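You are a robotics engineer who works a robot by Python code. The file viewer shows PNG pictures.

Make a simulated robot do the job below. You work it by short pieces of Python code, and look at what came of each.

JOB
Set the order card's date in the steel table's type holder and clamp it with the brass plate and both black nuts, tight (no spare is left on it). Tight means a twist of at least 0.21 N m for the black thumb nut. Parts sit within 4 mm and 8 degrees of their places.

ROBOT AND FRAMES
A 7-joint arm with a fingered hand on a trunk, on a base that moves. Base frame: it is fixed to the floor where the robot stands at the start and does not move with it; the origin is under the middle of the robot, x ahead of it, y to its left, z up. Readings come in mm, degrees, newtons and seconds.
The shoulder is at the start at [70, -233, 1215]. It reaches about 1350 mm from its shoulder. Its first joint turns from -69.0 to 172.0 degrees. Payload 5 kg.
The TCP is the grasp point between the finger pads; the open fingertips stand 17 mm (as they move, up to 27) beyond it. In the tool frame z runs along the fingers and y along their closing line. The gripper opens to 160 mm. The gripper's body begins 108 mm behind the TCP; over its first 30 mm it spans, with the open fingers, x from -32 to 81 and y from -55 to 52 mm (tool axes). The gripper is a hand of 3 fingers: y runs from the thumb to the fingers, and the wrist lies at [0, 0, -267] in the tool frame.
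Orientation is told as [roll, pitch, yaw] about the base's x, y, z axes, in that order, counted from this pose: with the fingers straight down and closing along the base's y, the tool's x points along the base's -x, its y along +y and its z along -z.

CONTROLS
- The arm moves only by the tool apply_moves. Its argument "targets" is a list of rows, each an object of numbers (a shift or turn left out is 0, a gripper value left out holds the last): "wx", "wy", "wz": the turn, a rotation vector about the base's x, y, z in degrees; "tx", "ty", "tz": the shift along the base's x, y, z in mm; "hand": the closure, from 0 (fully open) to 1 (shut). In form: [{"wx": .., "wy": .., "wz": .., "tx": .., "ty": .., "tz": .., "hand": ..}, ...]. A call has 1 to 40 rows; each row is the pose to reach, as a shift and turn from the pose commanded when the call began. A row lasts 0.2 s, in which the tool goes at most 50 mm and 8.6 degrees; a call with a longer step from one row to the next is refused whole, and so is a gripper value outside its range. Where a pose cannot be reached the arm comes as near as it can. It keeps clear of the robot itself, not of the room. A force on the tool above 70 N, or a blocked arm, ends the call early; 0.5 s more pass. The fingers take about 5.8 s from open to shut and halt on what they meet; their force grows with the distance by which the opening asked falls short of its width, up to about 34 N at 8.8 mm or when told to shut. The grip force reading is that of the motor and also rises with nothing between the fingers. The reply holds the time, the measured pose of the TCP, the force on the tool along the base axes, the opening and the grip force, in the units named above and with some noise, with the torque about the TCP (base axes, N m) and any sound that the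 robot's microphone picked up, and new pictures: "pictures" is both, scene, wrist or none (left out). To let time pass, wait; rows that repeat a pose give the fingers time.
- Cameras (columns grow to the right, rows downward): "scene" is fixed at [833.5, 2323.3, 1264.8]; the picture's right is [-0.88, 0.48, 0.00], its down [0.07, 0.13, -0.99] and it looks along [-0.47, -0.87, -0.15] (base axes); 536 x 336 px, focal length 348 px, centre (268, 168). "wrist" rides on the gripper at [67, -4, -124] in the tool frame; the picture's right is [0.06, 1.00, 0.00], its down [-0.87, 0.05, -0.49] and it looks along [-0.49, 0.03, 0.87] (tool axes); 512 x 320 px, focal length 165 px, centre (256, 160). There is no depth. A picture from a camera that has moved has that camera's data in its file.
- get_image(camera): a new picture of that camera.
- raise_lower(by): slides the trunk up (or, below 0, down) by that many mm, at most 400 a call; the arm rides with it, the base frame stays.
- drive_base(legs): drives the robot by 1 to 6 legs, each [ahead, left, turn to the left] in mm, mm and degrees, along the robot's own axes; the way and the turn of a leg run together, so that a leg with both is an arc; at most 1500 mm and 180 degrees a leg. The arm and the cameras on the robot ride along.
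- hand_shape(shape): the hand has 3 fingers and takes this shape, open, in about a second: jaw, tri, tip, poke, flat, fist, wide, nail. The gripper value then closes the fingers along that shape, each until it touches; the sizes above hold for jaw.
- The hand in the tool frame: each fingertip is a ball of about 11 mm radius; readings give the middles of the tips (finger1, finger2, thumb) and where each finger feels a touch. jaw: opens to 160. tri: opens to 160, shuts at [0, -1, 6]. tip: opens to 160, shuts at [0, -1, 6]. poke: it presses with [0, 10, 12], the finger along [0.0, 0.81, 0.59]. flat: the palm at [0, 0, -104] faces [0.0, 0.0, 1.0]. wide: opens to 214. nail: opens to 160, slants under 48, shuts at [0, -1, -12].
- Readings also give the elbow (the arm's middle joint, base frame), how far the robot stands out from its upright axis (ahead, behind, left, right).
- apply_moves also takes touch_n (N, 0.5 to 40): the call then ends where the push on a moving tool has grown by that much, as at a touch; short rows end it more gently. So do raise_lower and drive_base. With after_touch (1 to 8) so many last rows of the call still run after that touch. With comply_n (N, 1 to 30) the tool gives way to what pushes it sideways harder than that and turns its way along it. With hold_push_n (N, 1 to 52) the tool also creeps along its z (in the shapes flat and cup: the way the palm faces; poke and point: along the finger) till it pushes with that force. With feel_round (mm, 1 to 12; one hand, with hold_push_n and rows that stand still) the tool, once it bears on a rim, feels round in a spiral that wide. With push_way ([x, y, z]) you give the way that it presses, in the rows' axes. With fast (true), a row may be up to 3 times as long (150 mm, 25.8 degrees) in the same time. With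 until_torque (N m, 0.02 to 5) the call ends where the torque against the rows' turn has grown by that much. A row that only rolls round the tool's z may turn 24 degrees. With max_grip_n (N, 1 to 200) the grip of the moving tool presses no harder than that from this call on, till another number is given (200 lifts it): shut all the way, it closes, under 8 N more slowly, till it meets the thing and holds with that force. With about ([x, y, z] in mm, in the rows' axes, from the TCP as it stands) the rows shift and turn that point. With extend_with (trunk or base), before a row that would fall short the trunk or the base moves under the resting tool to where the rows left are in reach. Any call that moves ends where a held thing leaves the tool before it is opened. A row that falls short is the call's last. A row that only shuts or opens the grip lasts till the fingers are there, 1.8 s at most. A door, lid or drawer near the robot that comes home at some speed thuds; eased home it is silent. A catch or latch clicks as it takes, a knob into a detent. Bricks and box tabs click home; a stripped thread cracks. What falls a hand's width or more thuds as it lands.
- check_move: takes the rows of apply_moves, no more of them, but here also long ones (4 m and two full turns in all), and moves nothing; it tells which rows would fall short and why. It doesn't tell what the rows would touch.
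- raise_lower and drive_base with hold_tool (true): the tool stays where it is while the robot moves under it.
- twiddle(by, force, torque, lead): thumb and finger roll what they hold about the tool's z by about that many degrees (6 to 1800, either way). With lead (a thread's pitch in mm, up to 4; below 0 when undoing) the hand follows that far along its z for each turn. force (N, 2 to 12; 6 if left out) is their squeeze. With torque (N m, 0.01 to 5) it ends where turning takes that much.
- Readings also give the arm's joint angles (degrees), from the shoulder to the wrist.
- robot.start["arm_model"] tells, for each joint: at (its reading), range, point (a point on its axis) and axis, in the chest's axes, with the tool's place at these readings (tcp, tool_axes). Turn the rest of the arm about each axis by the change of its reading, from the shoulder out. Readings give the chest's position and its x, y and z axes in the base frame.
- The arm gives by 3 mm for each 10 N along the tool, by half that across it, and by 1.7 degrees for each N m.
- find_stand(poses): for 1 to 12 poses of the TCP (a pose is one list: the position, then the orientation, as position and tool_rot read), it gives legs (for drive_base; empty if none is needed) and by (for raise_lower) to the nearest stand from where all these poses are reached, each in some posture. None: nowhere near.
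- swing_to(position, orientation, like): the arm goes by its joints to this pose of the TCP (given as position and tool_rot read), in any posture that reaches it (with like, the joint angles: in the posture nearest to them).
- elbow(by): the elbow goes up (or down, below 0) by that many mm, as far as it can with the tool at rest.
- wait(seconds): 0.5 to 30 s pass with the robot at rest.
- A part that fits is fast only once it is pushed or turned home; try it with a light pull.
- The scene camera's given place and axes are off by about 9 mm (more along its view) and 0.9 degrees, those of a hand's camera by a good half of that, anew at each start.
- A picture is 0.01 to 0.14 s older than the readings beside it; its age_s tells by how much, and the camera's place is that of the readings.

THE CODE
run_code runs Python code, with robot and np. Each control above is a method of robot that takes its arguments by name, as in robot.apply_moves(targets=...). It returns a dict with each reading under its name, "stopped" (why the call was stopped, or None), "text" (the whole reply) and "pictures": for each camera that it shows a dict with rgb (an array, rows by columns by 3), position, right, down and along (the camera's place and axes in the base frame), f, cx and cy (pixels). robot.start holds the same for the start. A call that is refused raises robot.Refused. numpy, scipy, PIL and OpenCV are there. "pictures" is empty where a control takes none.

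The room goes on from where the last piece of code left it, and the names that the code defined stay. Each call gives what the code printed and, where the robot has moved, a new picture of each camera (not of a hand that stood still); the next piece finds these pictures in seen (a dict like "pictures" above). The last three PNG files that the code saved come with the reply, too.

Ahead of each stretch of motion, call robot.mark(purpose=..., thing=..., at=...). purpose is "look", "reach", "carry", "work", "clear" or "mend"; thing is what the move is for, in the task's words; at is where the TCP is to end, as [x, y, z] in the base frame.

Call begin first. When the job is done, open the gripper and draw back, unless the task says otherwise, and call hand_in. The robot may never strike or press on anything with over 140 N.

Request:
begin()

```text
The code runs in /workdir/runs/start0.
clock: 0.0
position: [506.0, 367.1, 1099.6]
tool_rot: [0.0, 0.2, 0.0]
force: [0.1, 0.6, 0.2]
wrist_torque: [-0.03, 0.05, 0.01]
opening: 159.9
gripper_force: 0.1
shape: jaw
fingertips: [[15.5, 89.5, 6.7], [-14.8, 90.7, 6.4], [-0.5, -91.5, 4.8]]
joint angles: [118.9, -13.6, -87.7, 92.5, -83.7, 27.6, 108.2]
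elbow: [536.0, -67.6, 1477.0]
trunk travel left (down, up): [-605.0, 335.0]
robot x, y, heading: [-2.0, 1.8, -0.1]
stands out: [639.0, 280.0, 469.0, 317.0]
chest position: [5.2, -0.0, 1214.3]
chest axes: [[1.0, 0.0, -0.004], [0.0, 1.0, -0.0001], [0.004, 0.0001, 1.0]]
at 0 s; pictures: scene, wrist
```

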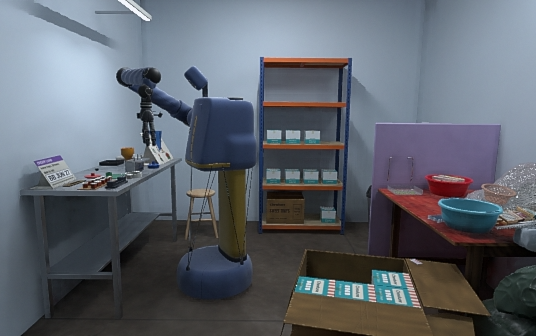

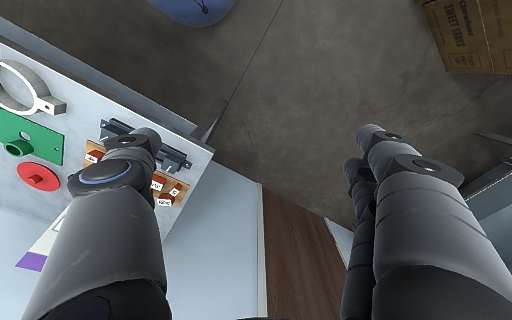

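```python
from PIL import Image
import cv2, json
st=robot.start
print({k:v for k,v in st.items() if k not in('pictures',)})
for n,p in st['pictures'].items():
    print(n,{k:v for k,v in p.items() if k!='rgb'})
def up(rgb,box,s,name):
    im=Image.fromarray(rgb).crop(box); im=im.resize((im.width*s,im.height*s),Image.BICUBIC); im.save(name)
up(st['pictures']['scene']['rgb'],(10,110,200,220),6,'a.png')
up(st['pictures']['wrist']['rgb'],(0,40,260,290),4,'b.png')
```

```text
{'stopped': None, 'text': 'clock: 0.0\nposition: [506.0, 367.1, 1099.6]\ntool_rot: [0.0, 0.2, 0.0]\nforce: [0.1, 0.6, 0.2]\nwrist_torque: [-0.03, 0.05, 0.01]\nopening: 159.9\ngripper_force: 0.1\nshape: jaw\nfingertips: [[15.5, 89.5, 6.7], [-14.8, 90.7, 6.4], [-0.5, -91.5, 4.8]]\njoint angles: [118.9, -13.6, -87.7, 92.5, -83.7, 27.6, 108.2]\nelbow: [536.0, -67.6, 1477.0]\ntrunk travel left (down, up): [-605.0, 335.0]\nrobot x, y, heading: [-2.0, 1.8, -0.1]\nstands out: [639.0, 280.0, 469.0, 317.0]\nchest position: [5.2, -0.0, 1214.3]\nchest axes: [[1.0, 0.0, -0.004], [0.0, 1.0, -0.0001], [0.004, 0.0001, 1.0]]', 'clock': 0.0, 'position': [506.0, 367.1, 1099.6], 'tool_rot': [0.0, 0.2, 0.0], 'force': [0.1, 0.6, 0.2], 'wrist_torque': [-0.03, 0.05, 0.01], 'opening': 159.9, 'gripper_force': 0.1, 'shape': 'jaw', 'fingertips': [[15.5, 89.5, 6.7], [-14.8, 90.7, 6.4], [-0.5, -91.5, 4.8]], 'joint angles': [118.9, -13.6, -87.7, 92.5, -83.7, 27.6, 108.2], 'elbow': [536.0, -67.6, 1477.0], 'trunk travel left (down, up)': [-605.0, 335.0], 'robot x, y, heading': [-2.0, 1.8, -0.1], 'stands out': [639.0, 280.0, 469.0, 317.0], 'chest position': [5.2, -0.0, 1214.3], 'chest axes': [[1.0, 0.0, -0.004], [0.0, 1.0, -0.0001], [0.004, 0.0001, 1.0]], 'arm_model': {'at': [118.91, -13.57, -87.66, 92.52, -83.71, 27.64, 108.22], 'range':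 [[-66.0, 170.0], [-23.0, 147.0], [-147.0, 147.0], [2.0, 144.0], [-84.0, 84.0], [-115.0, 115.0], [-172.0, 172.0]], 'point': [[65.1, -145.4, 0.8], [65.1, -233.3, 0.8], [208.1, -193.8, 80.6], [533.4, -64.9, 263.7], [454.0, 352.7, 239.4], [496.0, 366.4, 156.2], [496.4, 366.4, 101.2]], 'axis': [[0.0, -1.0, -0.0001], [0.487, 0.0001, -0.8734], [0.849, 0.2346, 0.4734], [-0.4782, -0.0398, 0.8773], [0.8383, 0.2771, 0.4695], [-0.3126, 0.9499, -0.0023], [0.0067, -0.0003, -1.0]], 'slides': [False, False, False, False, False, False, False], 'tcp': [497.8, 366.3, -110.5], 'tool_axes': [[-1.0, 0.0, -0.0067], [0.0, 1.0, -0.0003], [0.0067, -0.0003, -1.0]]}}
scene {'position': array([ 833.5, 2323.3, 1264.8]), 'right': array([-0.8794,  0.4761,  0.    ]), 'down': array([ 0.0707,  0.1306, -0.9889]), 'along': array([-0.4708, -0.8696, -0.1486]), 'f': 347.5, 'cx': 268.0, 'cy': 168.0, 'age_s': 0.052}
wrist {'position': array([ 440.6,  362.5, 1225.4]), 'right': array([-6.37e-02,  9.98e-01, -3.00e-04]), 'down': array([0.8698, 0.0556, 0.4903]), 'along': array([ 0.4893,  0.031 , -0.8716]), 'f': 165.3, 'cx': 256.0, 'cy': 160.0, 'age_s': 0.022}
at 0 s; pictures: a.png, b.png
```

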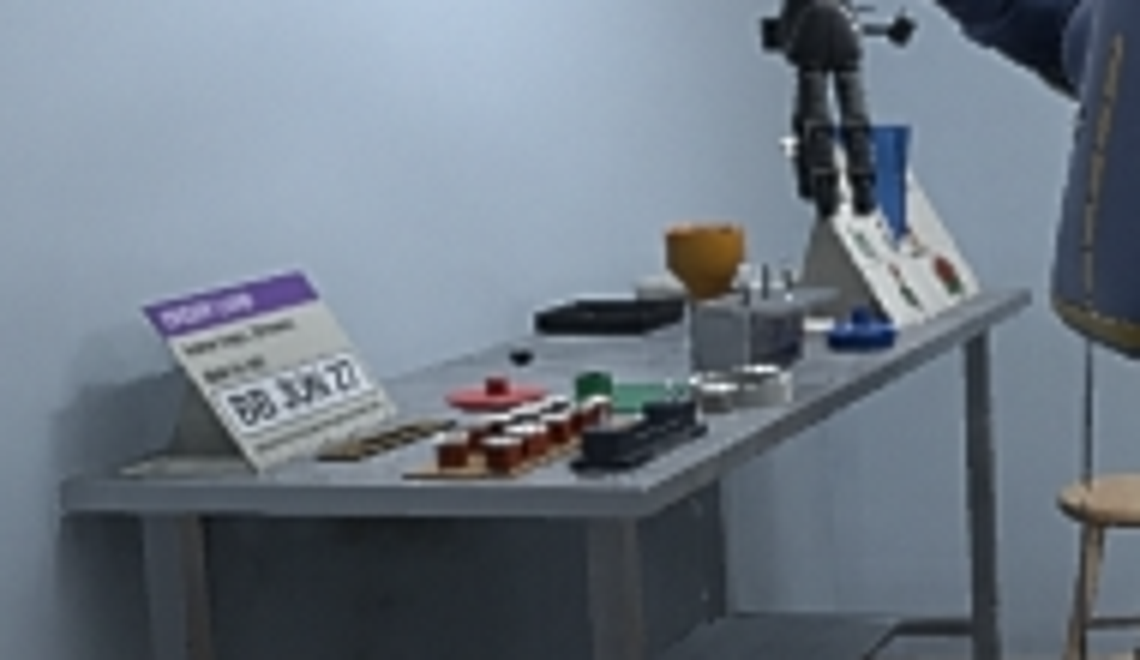

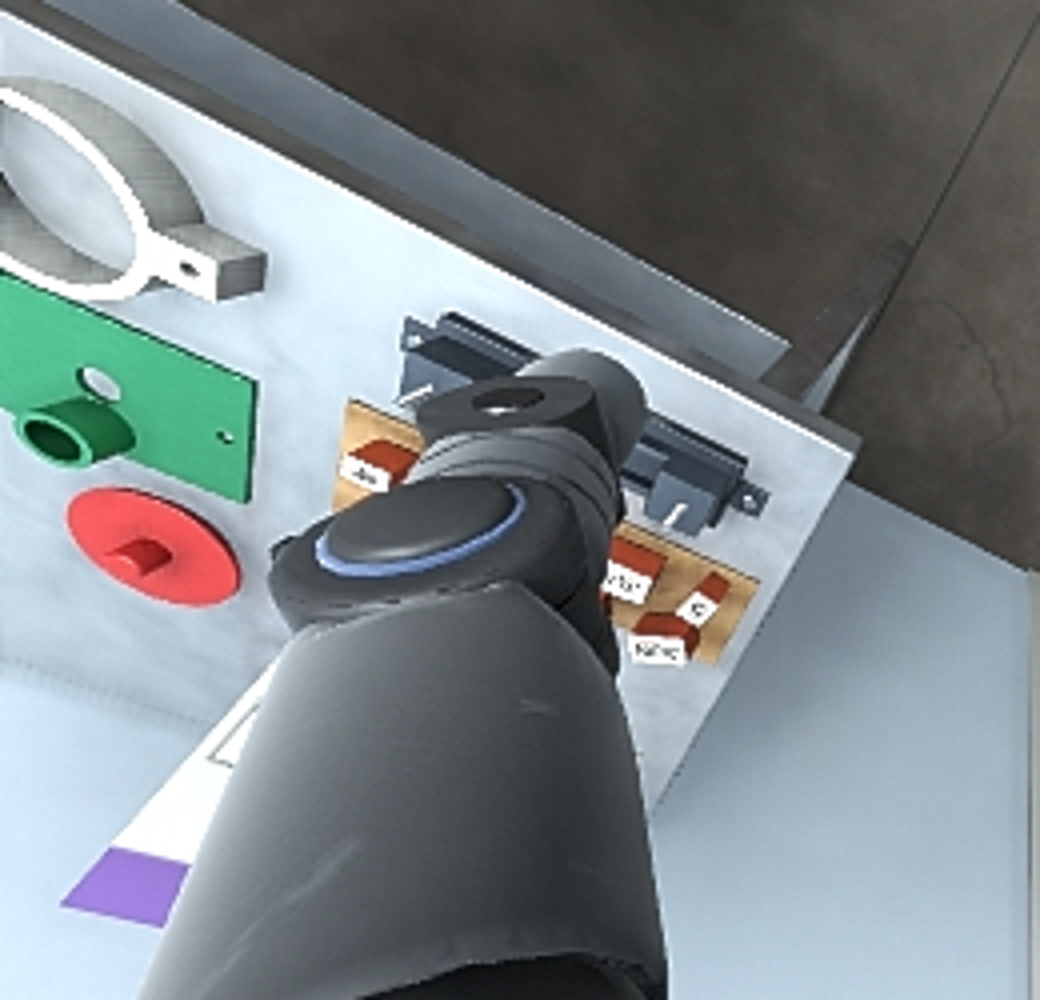

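```python
from scipy.spatial.transform import Rotation as Rot
np.set_printoptions(precision=2,suppress=True)
def grab(cam,n=8):
    ims=[];ps=[]
    for i in range(n):
        r=robot.get_image(camera=cam); p=r['pictures'][cam]; ims.append(p['rgb'].astype(float)); ps.append(p)
    p=dict(p); p['rgb']=np.clip(np.mean(ims,0),0,255).astype(np.uint8); p['flt']=np.mean(ims,0)
    for k in('position','right','down','along'): p[k]=np.mean([q[k] for q in ps],0)
    p['reading']={k:v for k,v in r.items() if k!='pictures'}
    return p
def ray(p,u,v):
    d=np.array(p['along'])+np.array(p['right'])*(u-p['cx'])/p['f']+np.array(p['down'])*(v-p['cy'])/p['f']
    return np.array(p['position'],float),d/np.linalg.norm(d)
def onz(p,u,v,z):
    o,d=ray(p,u,v); return o+d*(z-o[2])/d[2]
def proj(p,X):
    X=np.array(X,float)-p['position']; z=X@p['along']
    return np.stack([p['cx']+p['f']*(X@p['right'])/z,p['cy']+p['f']*(X@p['down'])/z],-1)
def tri(obs):
    A=np.zeros((3,3));b=np.zeros(3)
    for p,u,v in obs:
        o,d=ray(p,u,v);M=np.eye(3)-np.outer(d,d);A+=M;b+=M@o
    X=np.linalg.solve(A,b); return X,[proj(p,X)-[u,v] for p,u,v in obs]
S0=grab('scene',16);W0=grab('wrist',8)
print(W0['reading'])
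up(S0['rgb'],(25,145,145,200),10,'a.png')
up(S0['rgb'],(85,120,190,185),10,'b.png')
print(tri([(S0,116.7,191.2),(W0,213.2,153.7)]))
print(tri([(S0,10+497/6,110+380/6),(W0,125/4,40+565/4)]))
print(tri([(S0,10+303/6,110+270/6),(W0,62/4,40+905/4)]))
```

```text
{'stopped': None, 'text': 'taken', 'taken': ''}
(array([660.17, 259.48, 842.43]), [array([2.53, 1.15]), array([-1.23,  5.35])])
(array([ 761.6 , -234.44,  873.59]), [array([1.96, 1.83]), array([-4.  ,  6.05])])
(array([ 941.27, -238.72, 1001.27]), [array([1.39, 2.59]), array([-7.18,  8.27])])
at 0 s; pictures: a.png, b.png
```

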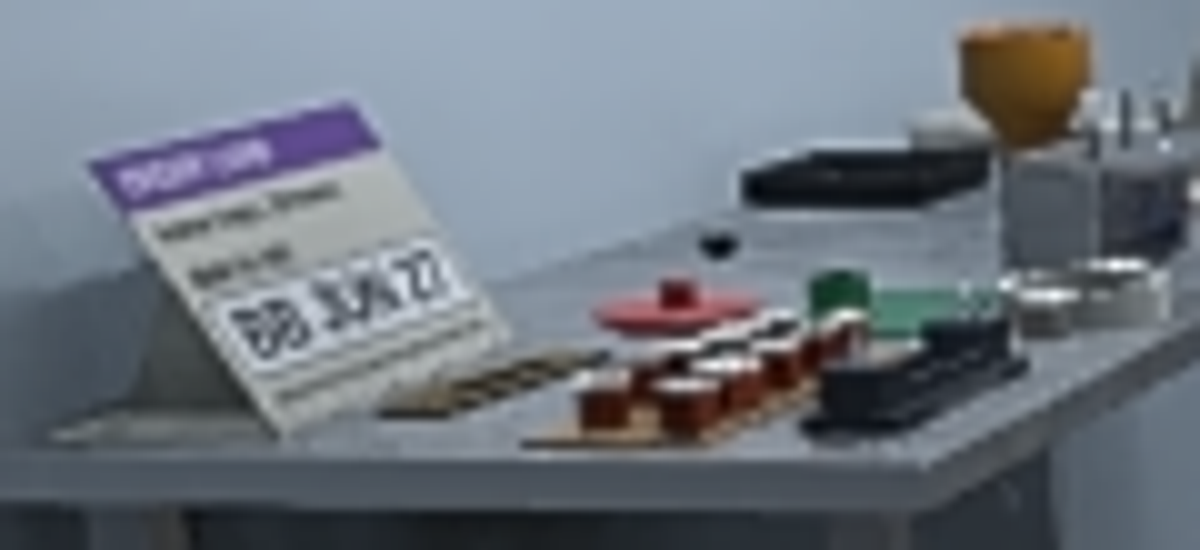

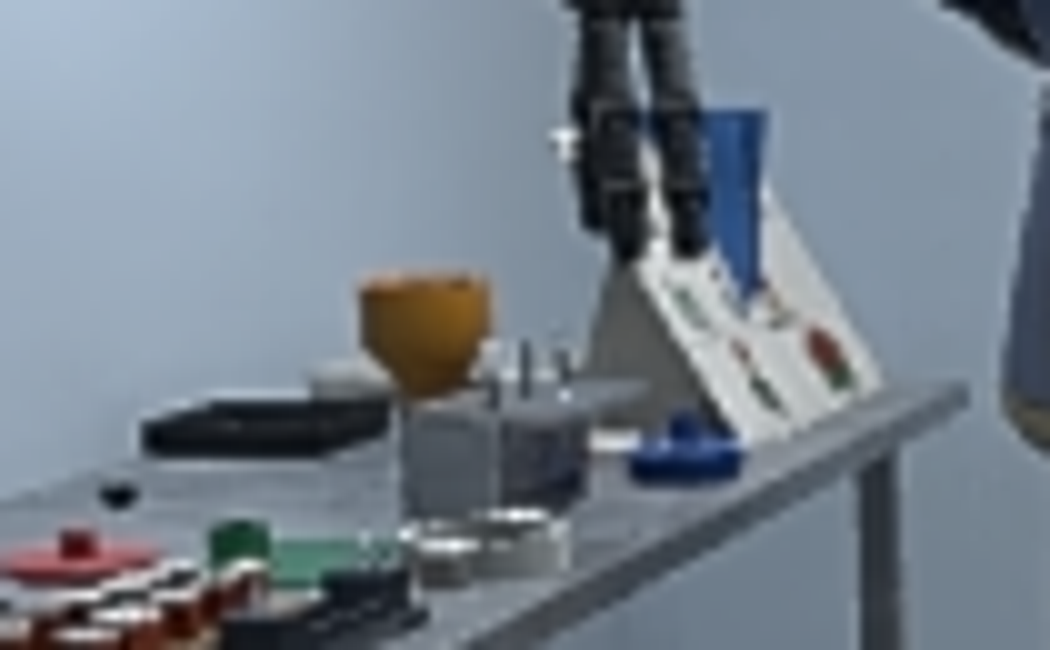

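```python
def ortho(p,c,z,half,s,ang=0,name=None,grid=50):
    # picture: up = direction ang (from base x), right = its right
    a=np.radians(ang); f=np.array([np.cos(a),np.sin(a),0]); r=np.array([np.sin(a),-np.cos(a),0])
    hw,hh=half
    U,V=np.meshgrid(np.arange(-hw,hw,1/s),np.arange(hh,-hh,-1/s))
    X=np.array([c[0],c[1],z])+U[...,None]*r+V[...,None]*f
    uv=proj(p,X).astype(np.float32)-0.5
    im=cv2.remap(p['rgb'],uv[...,0],uv[...,1],cv2.INTER_CUBIC)
    if grid:
        for g in np.arange(-(hw//grid)*grid,hw+1,grid):
            x=int((g+hw)*s); cv2.line(im,(x,0),(x,10),(255,255,0),1); cv2.putText(im,str(int(g)),(x+2,22),0,0.4,(255,255,0),1)
            for h in np.arange(-(hh//grid)*grid,hh+1,grid):
                y=int((hh-h)*s); cv2.circle(im,(x,y),1,(255,0,255),-1)
        for h in np.arange(-(hh//grid)*grid,hh+1,grid):
            y=int((hh-h)*s); cv2.line(im,(0,y),(10,y),(255,255,0),1); cv2.putText(im,str(int(h)),(12,y+4),0,0.4,(255,255,0),1)
    if name: Image.fromarray(im).save(name)
    return im
ortho(W0,(750,0),850,(400,300),1.5,0,'a.png')
for n,(u,v) in dict(corner=(213.2,153.7),edge=(0,43),h1=(103,125),h2=(188,165),b1=(87,140),b2=(189,185)).items(): print(n,onz(W0,u,v,850))
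for n,(u,v) in dict(corner=(116.7,191.2),back=(21,190),far=(181,158),black=(96.8,170.5),pl1=(66,186.5),pl2=(83,180.3),card1=(53,188.7),card2=(76.3,178.5)).items(): print(n,onz(S0,u+2.5,v+1.5,845))
```

```text
corner [639.91 265.71 850.  ]
edge [ 432.07 -116.38  850.  ]
h1 [580.77  14.29 850.  ]
h2 [678.03 196.91 850.  ]
b1 [621.8 -39.3 850. ]
b2 [745.07 190.6  850.  ]
corner [662.4  282.35 845.  ]
back [1131.05   -6.32  845.  ]
far [  -39.4  -1012.41   845.  ]
black [ 720.49 -561.11  845.  ]
pl1 [911.39   4.02 845.  ]
pl2 [ 819.76 -166.95  845.  ]
card1 [975.19  38.92 845.  ]
card2 [ 857.48 -259.39  845.  ]
at 0 s; pictures: a.png
```

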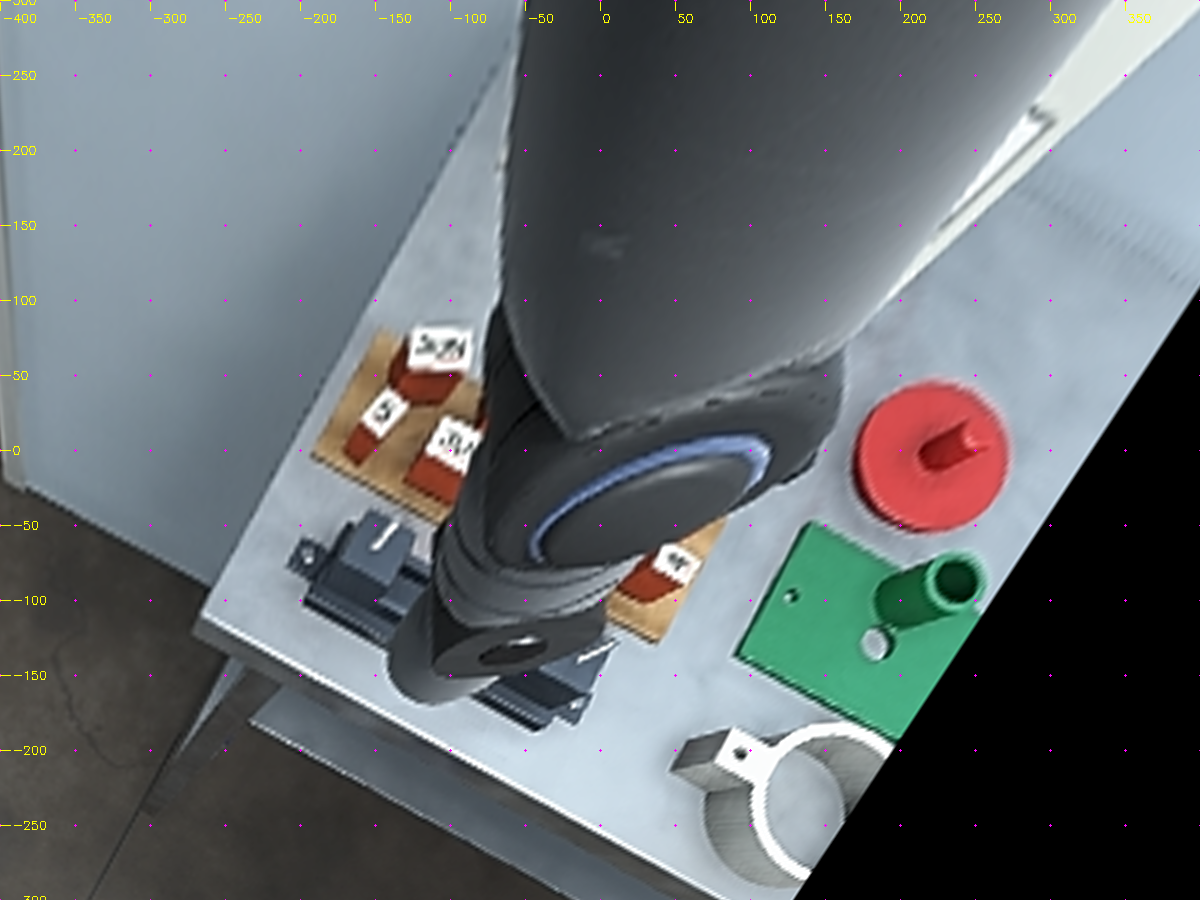

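```python
last=dict(robot.start)
R0=np.diag([-1.,1,-1])
def Rof(rpy): return Rot.from_euler('xyz',rpy,degrees=True)
def show(r,keys=('stopped','clock','position','tool_rot','force','wrist_torque','opening','gripper_force','fingertips','joint angles')):
    print(r['text'])
def mv(rows,**kw):
    global last
    r=robot.apply_moves(targets=rows,**kw); last=r; return r
def row(t=(0,0,0),w=(0,0,0),hand=None):
    d=dict(tx=float(t[0]),ty=float(t[1]),tz=float(t[2]),wx=float(w[0]),wy=float(w[1]),wz=float(w[2]))
    if hand is not None: d['hand']=float(hand)
    return d
def line_rows(pos,rpy,hand=None,step=35,astep=6.5):
    p0=np.array(last['position']); d=np.array(pos)-p0
    w=(Rof(rpy)*Rof(last['tool_rot']).inv()).as_rotvec(degrees=True)
    n=int(np.ceil(max(np.linalg.norm(d)/step,np.linalg.norm(w)/astep,1)))+1
    v=np.ones(n); 
    if n>2: v[0]=v[-1]=0.5
    s=np.cumsum(v)/v.sum()
    return [row(d*k,w*k,hand) for k in s]
TA=-28.5
F=np.array([np.cos(np.radians(TA)),np.sin(np.radians(TA)),0]); Rr=np.array([F[1],-F[0],0])
tgt=[690,70,1000]
rows=line_rows(tgt,[0,0,-20])
print(robot.check_move(targets=rows)['text'])
robot.mark(purpose='reach',thing='type board with the date type',at=tgt)
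r=mv(rows); show(r)
W1=grab('wrist',8)
up(W1['rgb'],(0,0,512,320),3,'a.png')
ortho(W1,(720,50),850,(250,220),2.5,TA,'b.png')
```

```text
every row is in reach
fingertips at the last pose, as now bent (base frame): [[706.0, 159.0, 994.0], [735.0, 149.0, 994.0], [658.0, -17.0, 996.0]]
clock: 3.5
position: [689.0, 69.2, 1000.7]
tool_rot: [0.4, -0.2, -19.9]
force: [0.2, 0.5, 0.1]
wrist_torque: [-0.01, 0.0, -0.01]
opening: 160.0
gripper_force: 0.0
shape: jaw
fingertips: [[14.4, 89.9, 5.3], [-15.0, 89.6, 5.5], [-0.5, -91.5, 4.8]]
joint angles: [120.8, 13.1, -112.2, 105.9, -67.5, 24.3, 111.8]
elbow: [556.0, -326.1, 1489.3]
joints allow a turn about the tool's z of: [60.0, -300.0]
trunk travel left (down, up): [-605.0, 335.0]
robot x, y, heading: [-2.0, 1.8, -0.1]
stands out: [750.0, 280.0, 280.0, 410.0]
chest position: [6.5, -2.7, 1214.6]
chest axes: [[1.0, -0.0001, -0.0046], [0.0001, 1.0, 0.0021], [0.0046, -0.0021, 1.0]]
at 4 s; pictures: scene, wrist, a.png, b.png
```

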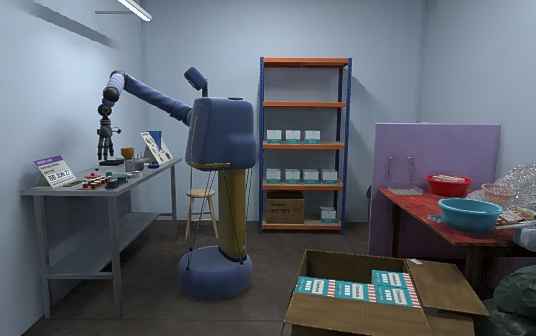

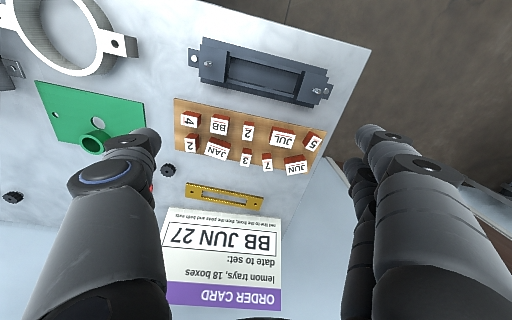

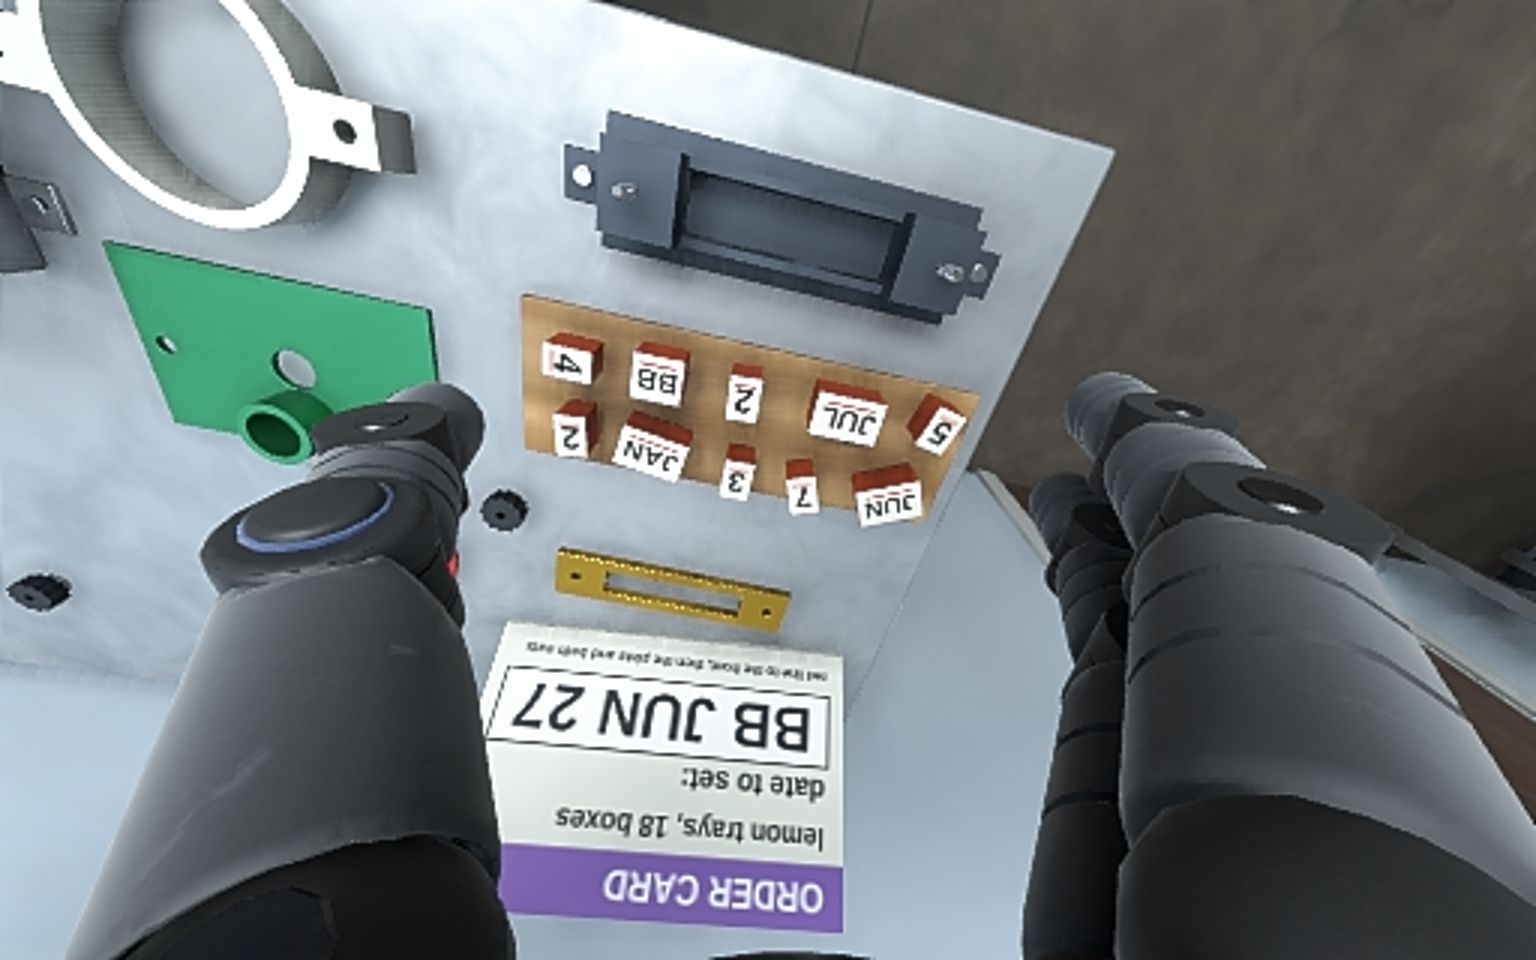

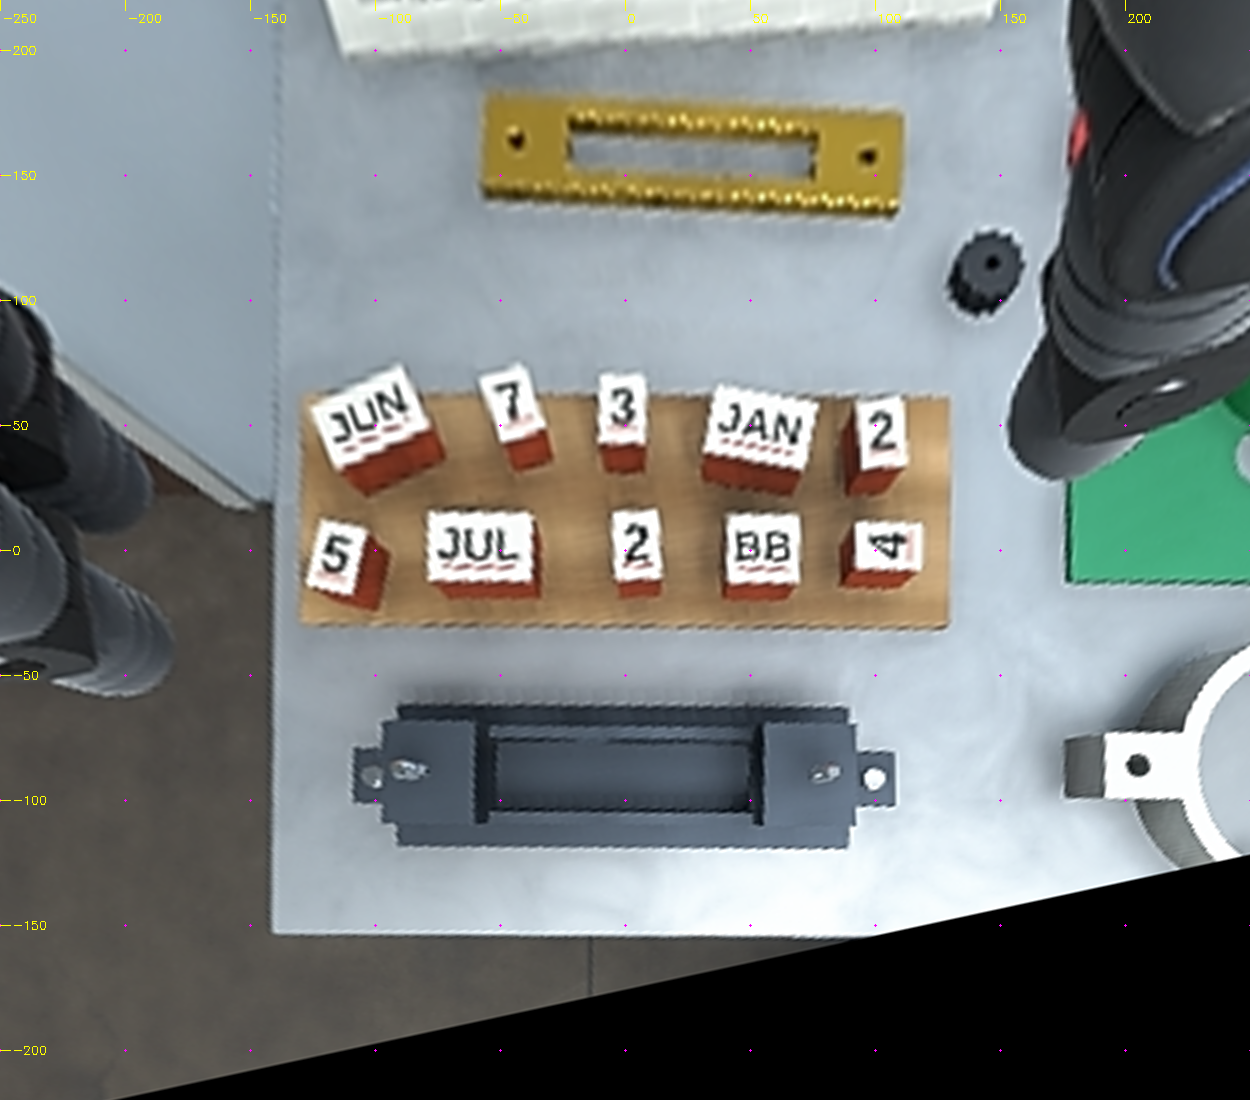

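```python
W1=grab('wrist',24)
def zoom(p,box,s,name=None,step=10,pts=None,gain=None):
    a=p['rgb']
    if gain: a=np.clip((p['flt']/255)**gain*255,0,255).astype(np.uint8)
    im=Image.fromarray(a).crop(box); im=np.array(im.resize((im.width*s,im.height*s),Image.BICUBIC))
    for u in range((box[0]//step+1)*step,box[2],step):
        x=(u-box[0])*s; cv2.line(im,(x,0),(x,8),(255,255,0),1); cv2.putText(im,str(u),(x-12,20),0,0.4,(255,0,255),1)
    for v in range((box[1]//step+1)*step,box[3],step):
        y=(v-box[1])*s; cv2.line(im,(0,y),(8,y),(255,255,0),1); cv2.putText(im,str(v),(10,y+4),0,0.4,(255,0,255),1)
    if pts is not None:
        for u,v in pts: cv2.drawMarker(im,(int((u-box[0])*s),int((v-box[1])*s)),(0,255,0),cv2.MARKER_CROSS,9,1)
    if name: Image.fromarray(im).save(name)
    return im
zoom(W1,(165,85,335,185),9,'a.png')
zoom(W1,(180,25,380,120),8,'b.png',gain=0.7)
zoom(W0,(80,110,220,215),10,'c.png',gain=0.8)
```

```text
at 4 s; pictures: a.png, b.png, c.png
```

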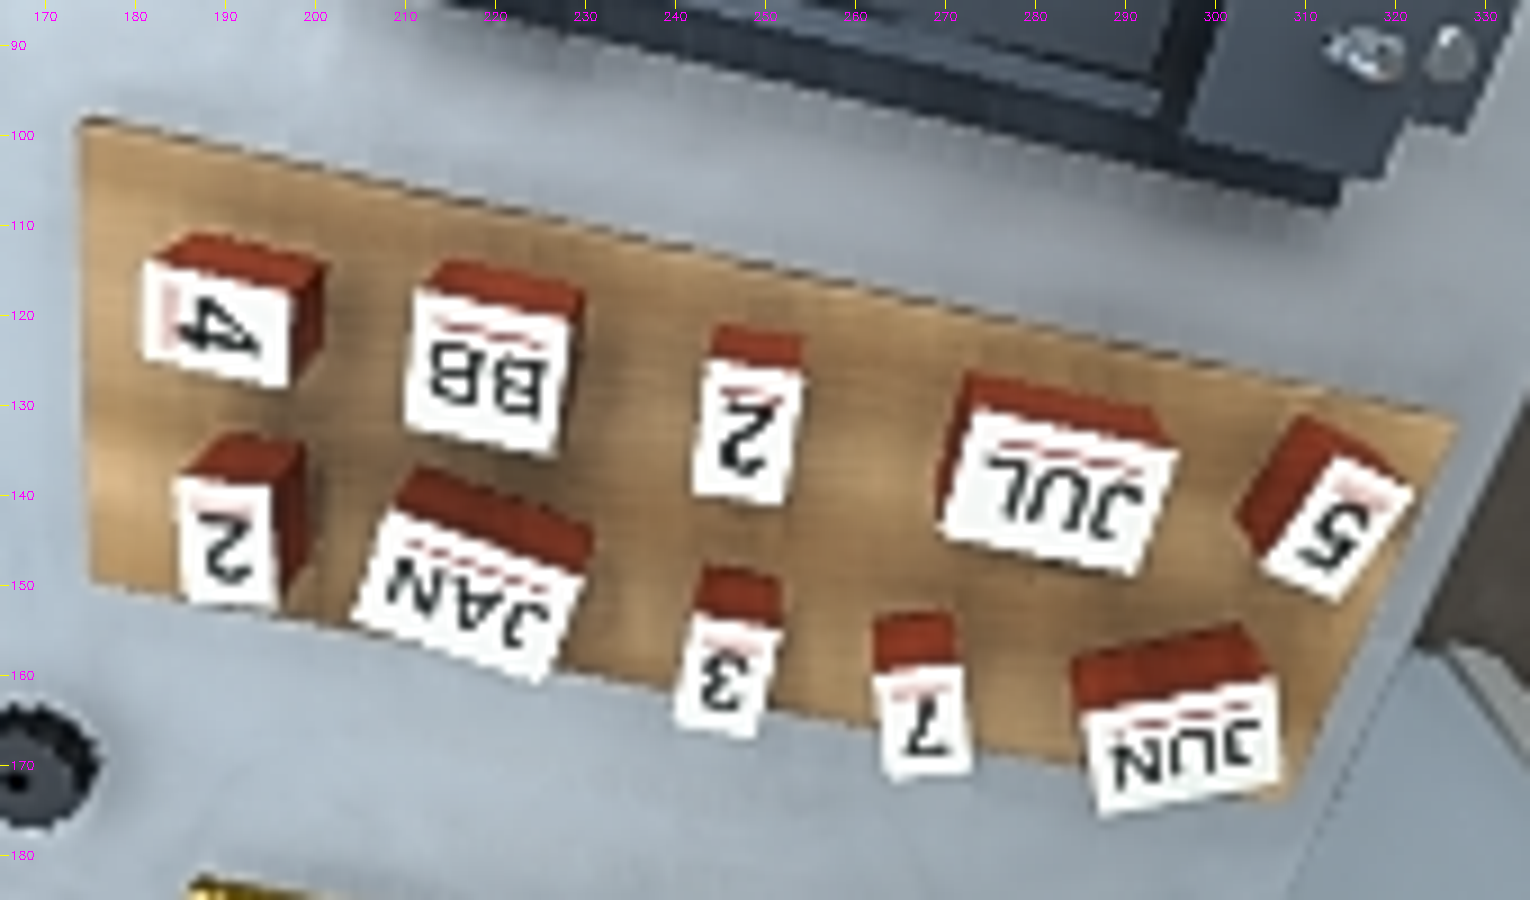

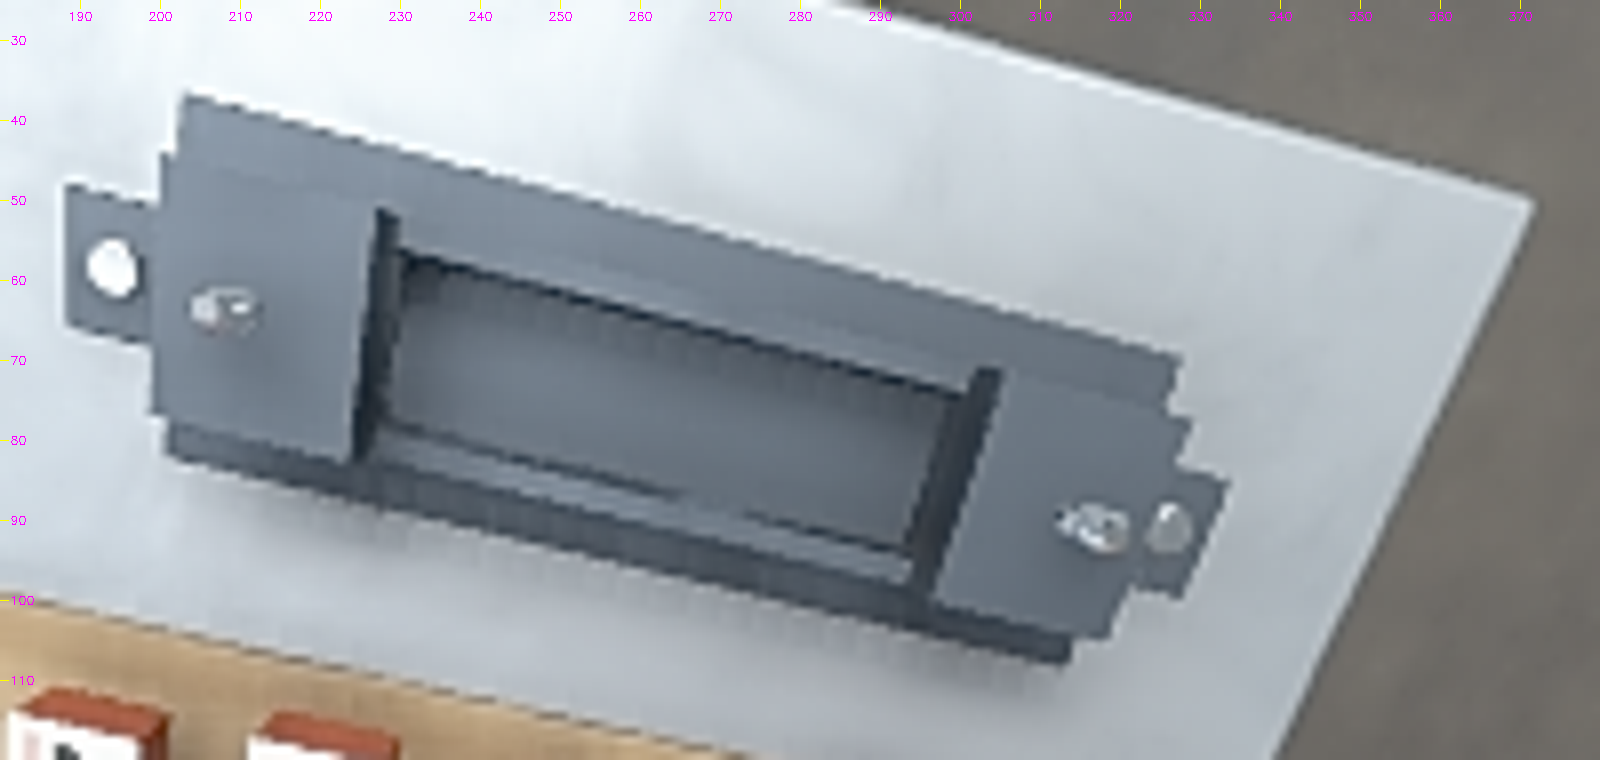

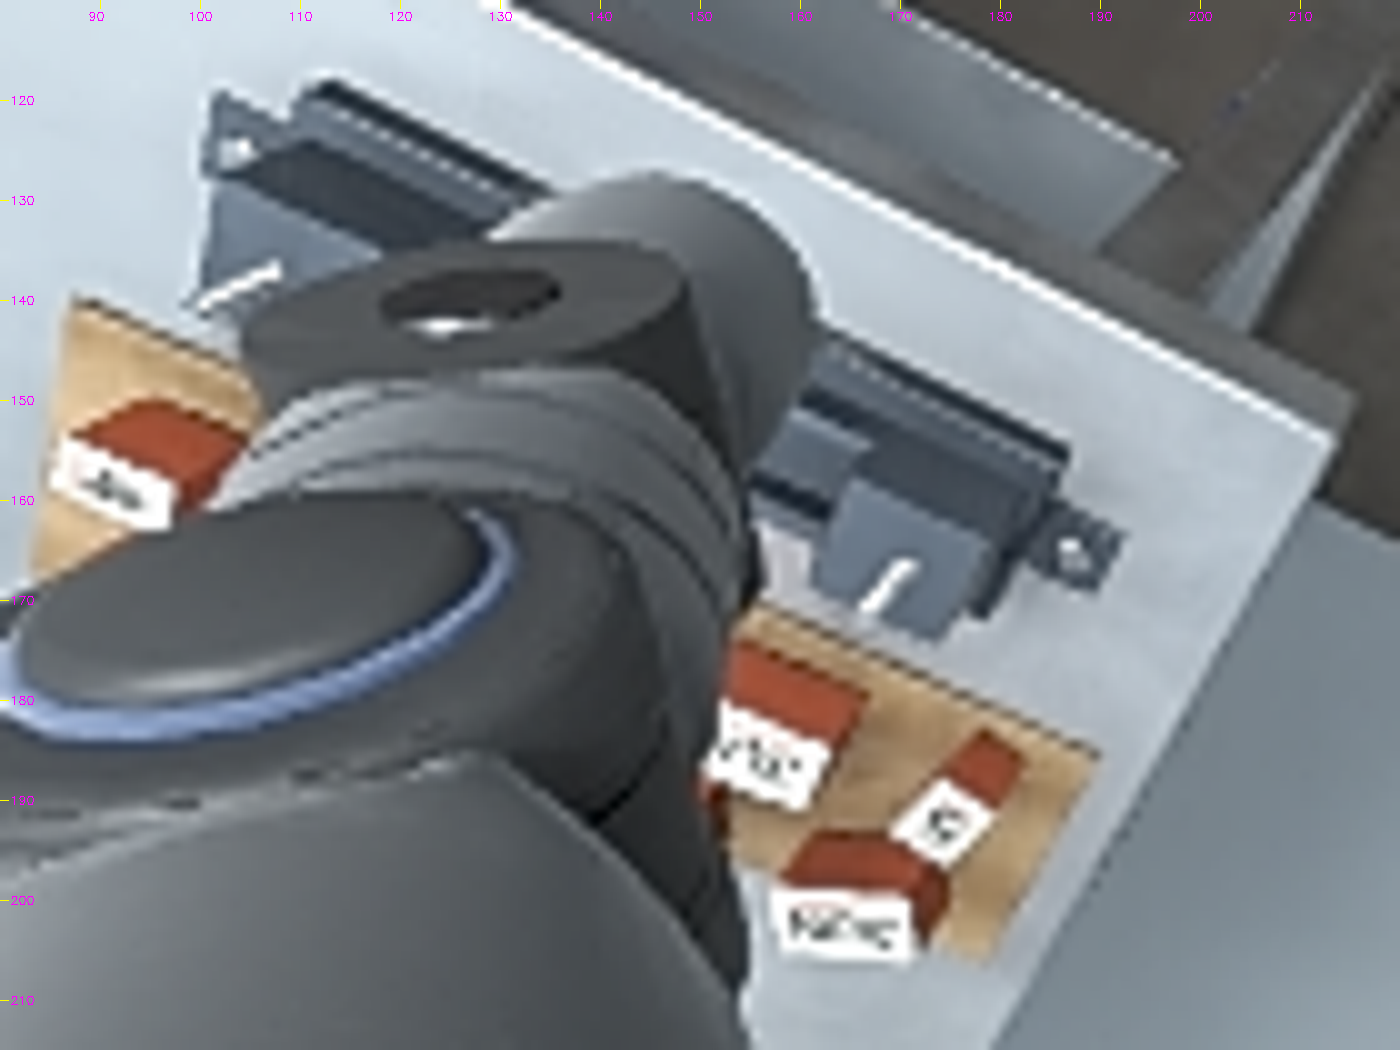

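```python
O=np.array([720,50,0.])
def T(X): X=np.array(X)-O; return np.stack([X@Rr,X@F,X[...,2]],-1)
def B(r,f,z): return O+r*Rr+f*F+np.array([0,0,z])
A1=lambda x,y:(165+x/9,85+y/9); B1=lambda x,y:(180+x/8,25+y/8); C0=lambda x,y:(80+x/10,110+y/10)
obs={
'tcorner':{'W0':C0(1335,438),'W1':B1(1536,203)},
'bFR':{'W0':C0(70,300),'W1':A1(78,120)},
'bFL':{'W0':C0(1100,757),'W1':A1(1457,425)},
'bBL':{'W0':C0(985,965),'W1':A1(1287,803)},
'boltR':{'W0':C0(236,148),'W1':B1(112,267)},
'boltL':{'W0':C0(1074,554),'W1':B1(1168,528)},
'studRb':{'W0':C0(277,270),'W1':B1(240,308)},
'studRt':{'W0':C0(190,307),'W1':B1(205,310)},
'studLb':{'W0':C0(907,566),'W1':B1(1075,520)},
'studLt':{'W0':C0(865,612),'W1':B1(1110,530)},
'JUN_FR':{'W0':C0(768,887),'W1':A1(1082,712)},
'JUN_FL':{'W0':C0(912,893),'W1':A1(1276,675)},
'JUN_BL':{'W0':C0(912,962),'W1':A1(1281,781)},
'JUN_BR':{'W0':C0(775,955),'W1':A1(1099,816)},
'5_FR':{'W0':C0(940,778),'W1':A1(1340,455)},
'5_FL':{'W0':C0(993,812),'W1':A1(1415,492)},
'5_BL':{'W0':C0(943,868),'W1':A1(1333,604)},
'5_BR':{'W0':C0(890,833),'W1':A1(1260,569)},
'4_FR':{'W0':C0(62,435),'W1':A1(142,258)},
'4_FL':{'W0':C0(174,485),'W1':A1(294,292)},
'4_BL':{'W0':C0(170,530),'W1':A1(289,389)},
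'4_BR':{'W0':C0(55,482),'W1':A1(142,358)},
'pL_FR':{'W0':C0(846,478),'W1':B1(1003,370)},
'pL_FL':{'W0':C0(990,542),'W1':B1(1193,420)},
'pL_BL':{'W0':C0(942,640),'W1':B1(1108,640)},
'pL_BR':{'W0':C0(806,580),'W1':B1(932,598)},
'baseFR':{'W0':C0(315,92),'W1':B1(184,92)},
'baseFL':{'W0':C0(1064,462),'W1':B1(1183,358)},
}
V={'W0':W0,'W1':W1}
for k,o in obs.items():
    X,e=tri([(V[n],*uv) for n,uv in o.items()]); print(k,T(X),np.array(e).ravel())
```

```text
tcorner [-153.81 -158.32  825.87] [ 0.19  0.42 -0.51 -0.65]
bFR [138.16 -25.76 830.91] [ 0.32  0.17 -0.42 -0.22]
bFL [-139.5   -23.94  829.54] [ 0.11  0.37 -0.37 -0.51]
bBL [-138.35   71.97  833.19] [ 0.01  0.06 -0.05 -0.09]
boltR [107.35 -91.47 830.67] [ 0.7   0.44 -0.99 -0.67]
boltL [-107.23  -90.5   832.14] [ 0.13  0.27 -0.32 -0.4 ]
studRb [ 74.58 -90.81 864.24] [ 0.31  0.21 -0.45 -0.33]
studRt [ 75.02 -90.52 887.3 ] [ 0.61  0.39 -0.92 -0.67]
studLb [-75.73 -89.72 865.56] [ 0.26  0.49 -0.61 -0.75]
studLt [-74.88 -90.18 887.4 ] [ 0.16  0.31 -0.4  -0.5 ]
JUN_FR [-74.38  43.23 860.3 ] [ 0.    0.02 -0.02 -0.04]
JUN_FL [-111.01   27.05  857.76] [ 0.07  0.31 -0.28 -0.44]
JUN_BL [-119.91   49.78  861.23] [ 0.03  0.24 -0.2  -0.34]
JUN_BR [-84.38  65.45 863.42] [ 0.02  0.09 -0.07 -0.13]
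5_FR [-104.39  -21.82  860.27] [ 0.11  0.36 -0.37 -0.52]
5_FL [-121.15  -17.84  860.35] [ 0.1   0.39 -0.39 -0.56]
5_BL [-115.41    8.38  860.96] [ 0.02  0.08 -0.07 -0.12]
5_BR [-98.41   4.07 860.76] [ 0.04  0.14 -0.14 -0.2 ]
4_FR [115.42 -11.86 860.06] [ 0.26  0.15 -0.35 -0.19]
4_FL [ 89.15 -11.82 860.92] [ 0.36  0.26 -0.53 -0.34]
4_BL [ 90.84   8.14 856.47] [ 0.45  0.33 -0.64 -0.42]
4_BR [117.43   7.84 856.59] [ 0.47  0.28 -0.65 -0.35]
pL_FR [ -54.66 -109.14  867.57] [ 0.12  0.18 -0.25 -0.29]
pL_FL [ -90.6  -108.85  865.76] [ 0.08  0.15 -0.19 -0.24]
pL_BL [-90.47 -71.05 864.27] [ 0.21  0.46 -0.54 -0.68]
pL_BR [-54.95 -71.36 865.04] [ 0.27  0.46 -0.58 -0.69]
baseFR [  92.44 -120.29  835.41] [-0.15 -0.09  0.23  0.19]
baseFL [ -95.34 -119.64  836.52] [ 0.22  0.4  -0.49 -0.61]
at 4 s; pictures: none, as the robot has not moved
```

```python
tops={ # FL, FR, BR, BL in W1 zoom a
'BB':[(573,315),(415,288),(403,425),(555,460)],
'2':[(805,370),(706,356),(692,492),(783,508)],
'7':[(962,661),(872,675),(888,781),(973,773)],
'JUN':[(1276,675),(1082,712),(1099,816),(1281,781)],
'JAN':[(587,574),(388,508),(348,619),(542,686)],
'3':[(783,628),(691,614),(673,727),(754,741)],
'JUL':[(1180,449),(974,406),(935,535),(1135,578)],
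'5':[(1415,492),(1340,455),(1260,569),(1333,604)],
'2b':[(273,483),(172,477),(183,603),(280,609)],
'4':[(294,292),(142,258),(142,358),(289,389)]}
for k,c in tops.items():
    P=np.array([T(onz(W1,*A1(*q),860)) for q in c])[:,:2]
    ex=(P[1]-P[0]+P[2]-P[3])/2; ey=(P[3]-P[0]+P[2]-P[1])/2
    print(k,P.mean(0),'w %.1f d %.1f ang %.1f %.1f'%(np.linalg.norm(ex),np.linalg.norm(ey),np.degrees(np.arctan2(ex[1],ex[0])),np.degrees(np.arctan2(-ey[0],ey[1]))))
ortho(W1,B(0,0,0),860,(150,125),5,TA,'a.png',grid=25)
ortho(W1,B(50,150,0),833,(150,75),5,TA,'b.png',grid=25)
print('nut1',T(onz(W1,167,171.7,845)),'nut2',T(onz(W1,10,199,845)),onz(W1,10,199,845))
zoom(W1,(0,170,60,220),14,'c.png',gain=0.6)
```

```text
BB [53.53 -3.27] w 28.3 d 27.2 ang 0.0 0.1
2 [ 4.92 -1.92] w 17.9 d 27.3 ang 2.5 3.7
7 [-43.09  53.  ] w 18.3 d 26.9 ang 20.3 20.2
JUN [-98.1   47.28] w 39.5 d 26.7 ang 25.1 24.0
JAN [52.65 43.51] w 40.0 d 27.1 ang -9.6 -12.5
3 [-0.68 50.97] w 17.9 d 27.2 ang 1.3 0.2
JUL [-55.3  -2.3] w 40.5 d 27.2 ang -0.6 -0.5
5 [-110.76   -6.08] w 17.5 d 26.6 ang -13.8 -13.8
2b [99.29 41.46] w 19.0 d 27.0 ang 8.1 4.6
4 [101.82  -2.19] w 26.3 d 18.4 ang -1.0 -0.6
nut1 [148.91 118.31 845.  ] nut2 [493.06 265.54 845.  ] [ 718.1  -510.02  845.  ]
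at 4 s; pictures: a.png, b.png, c.png
```

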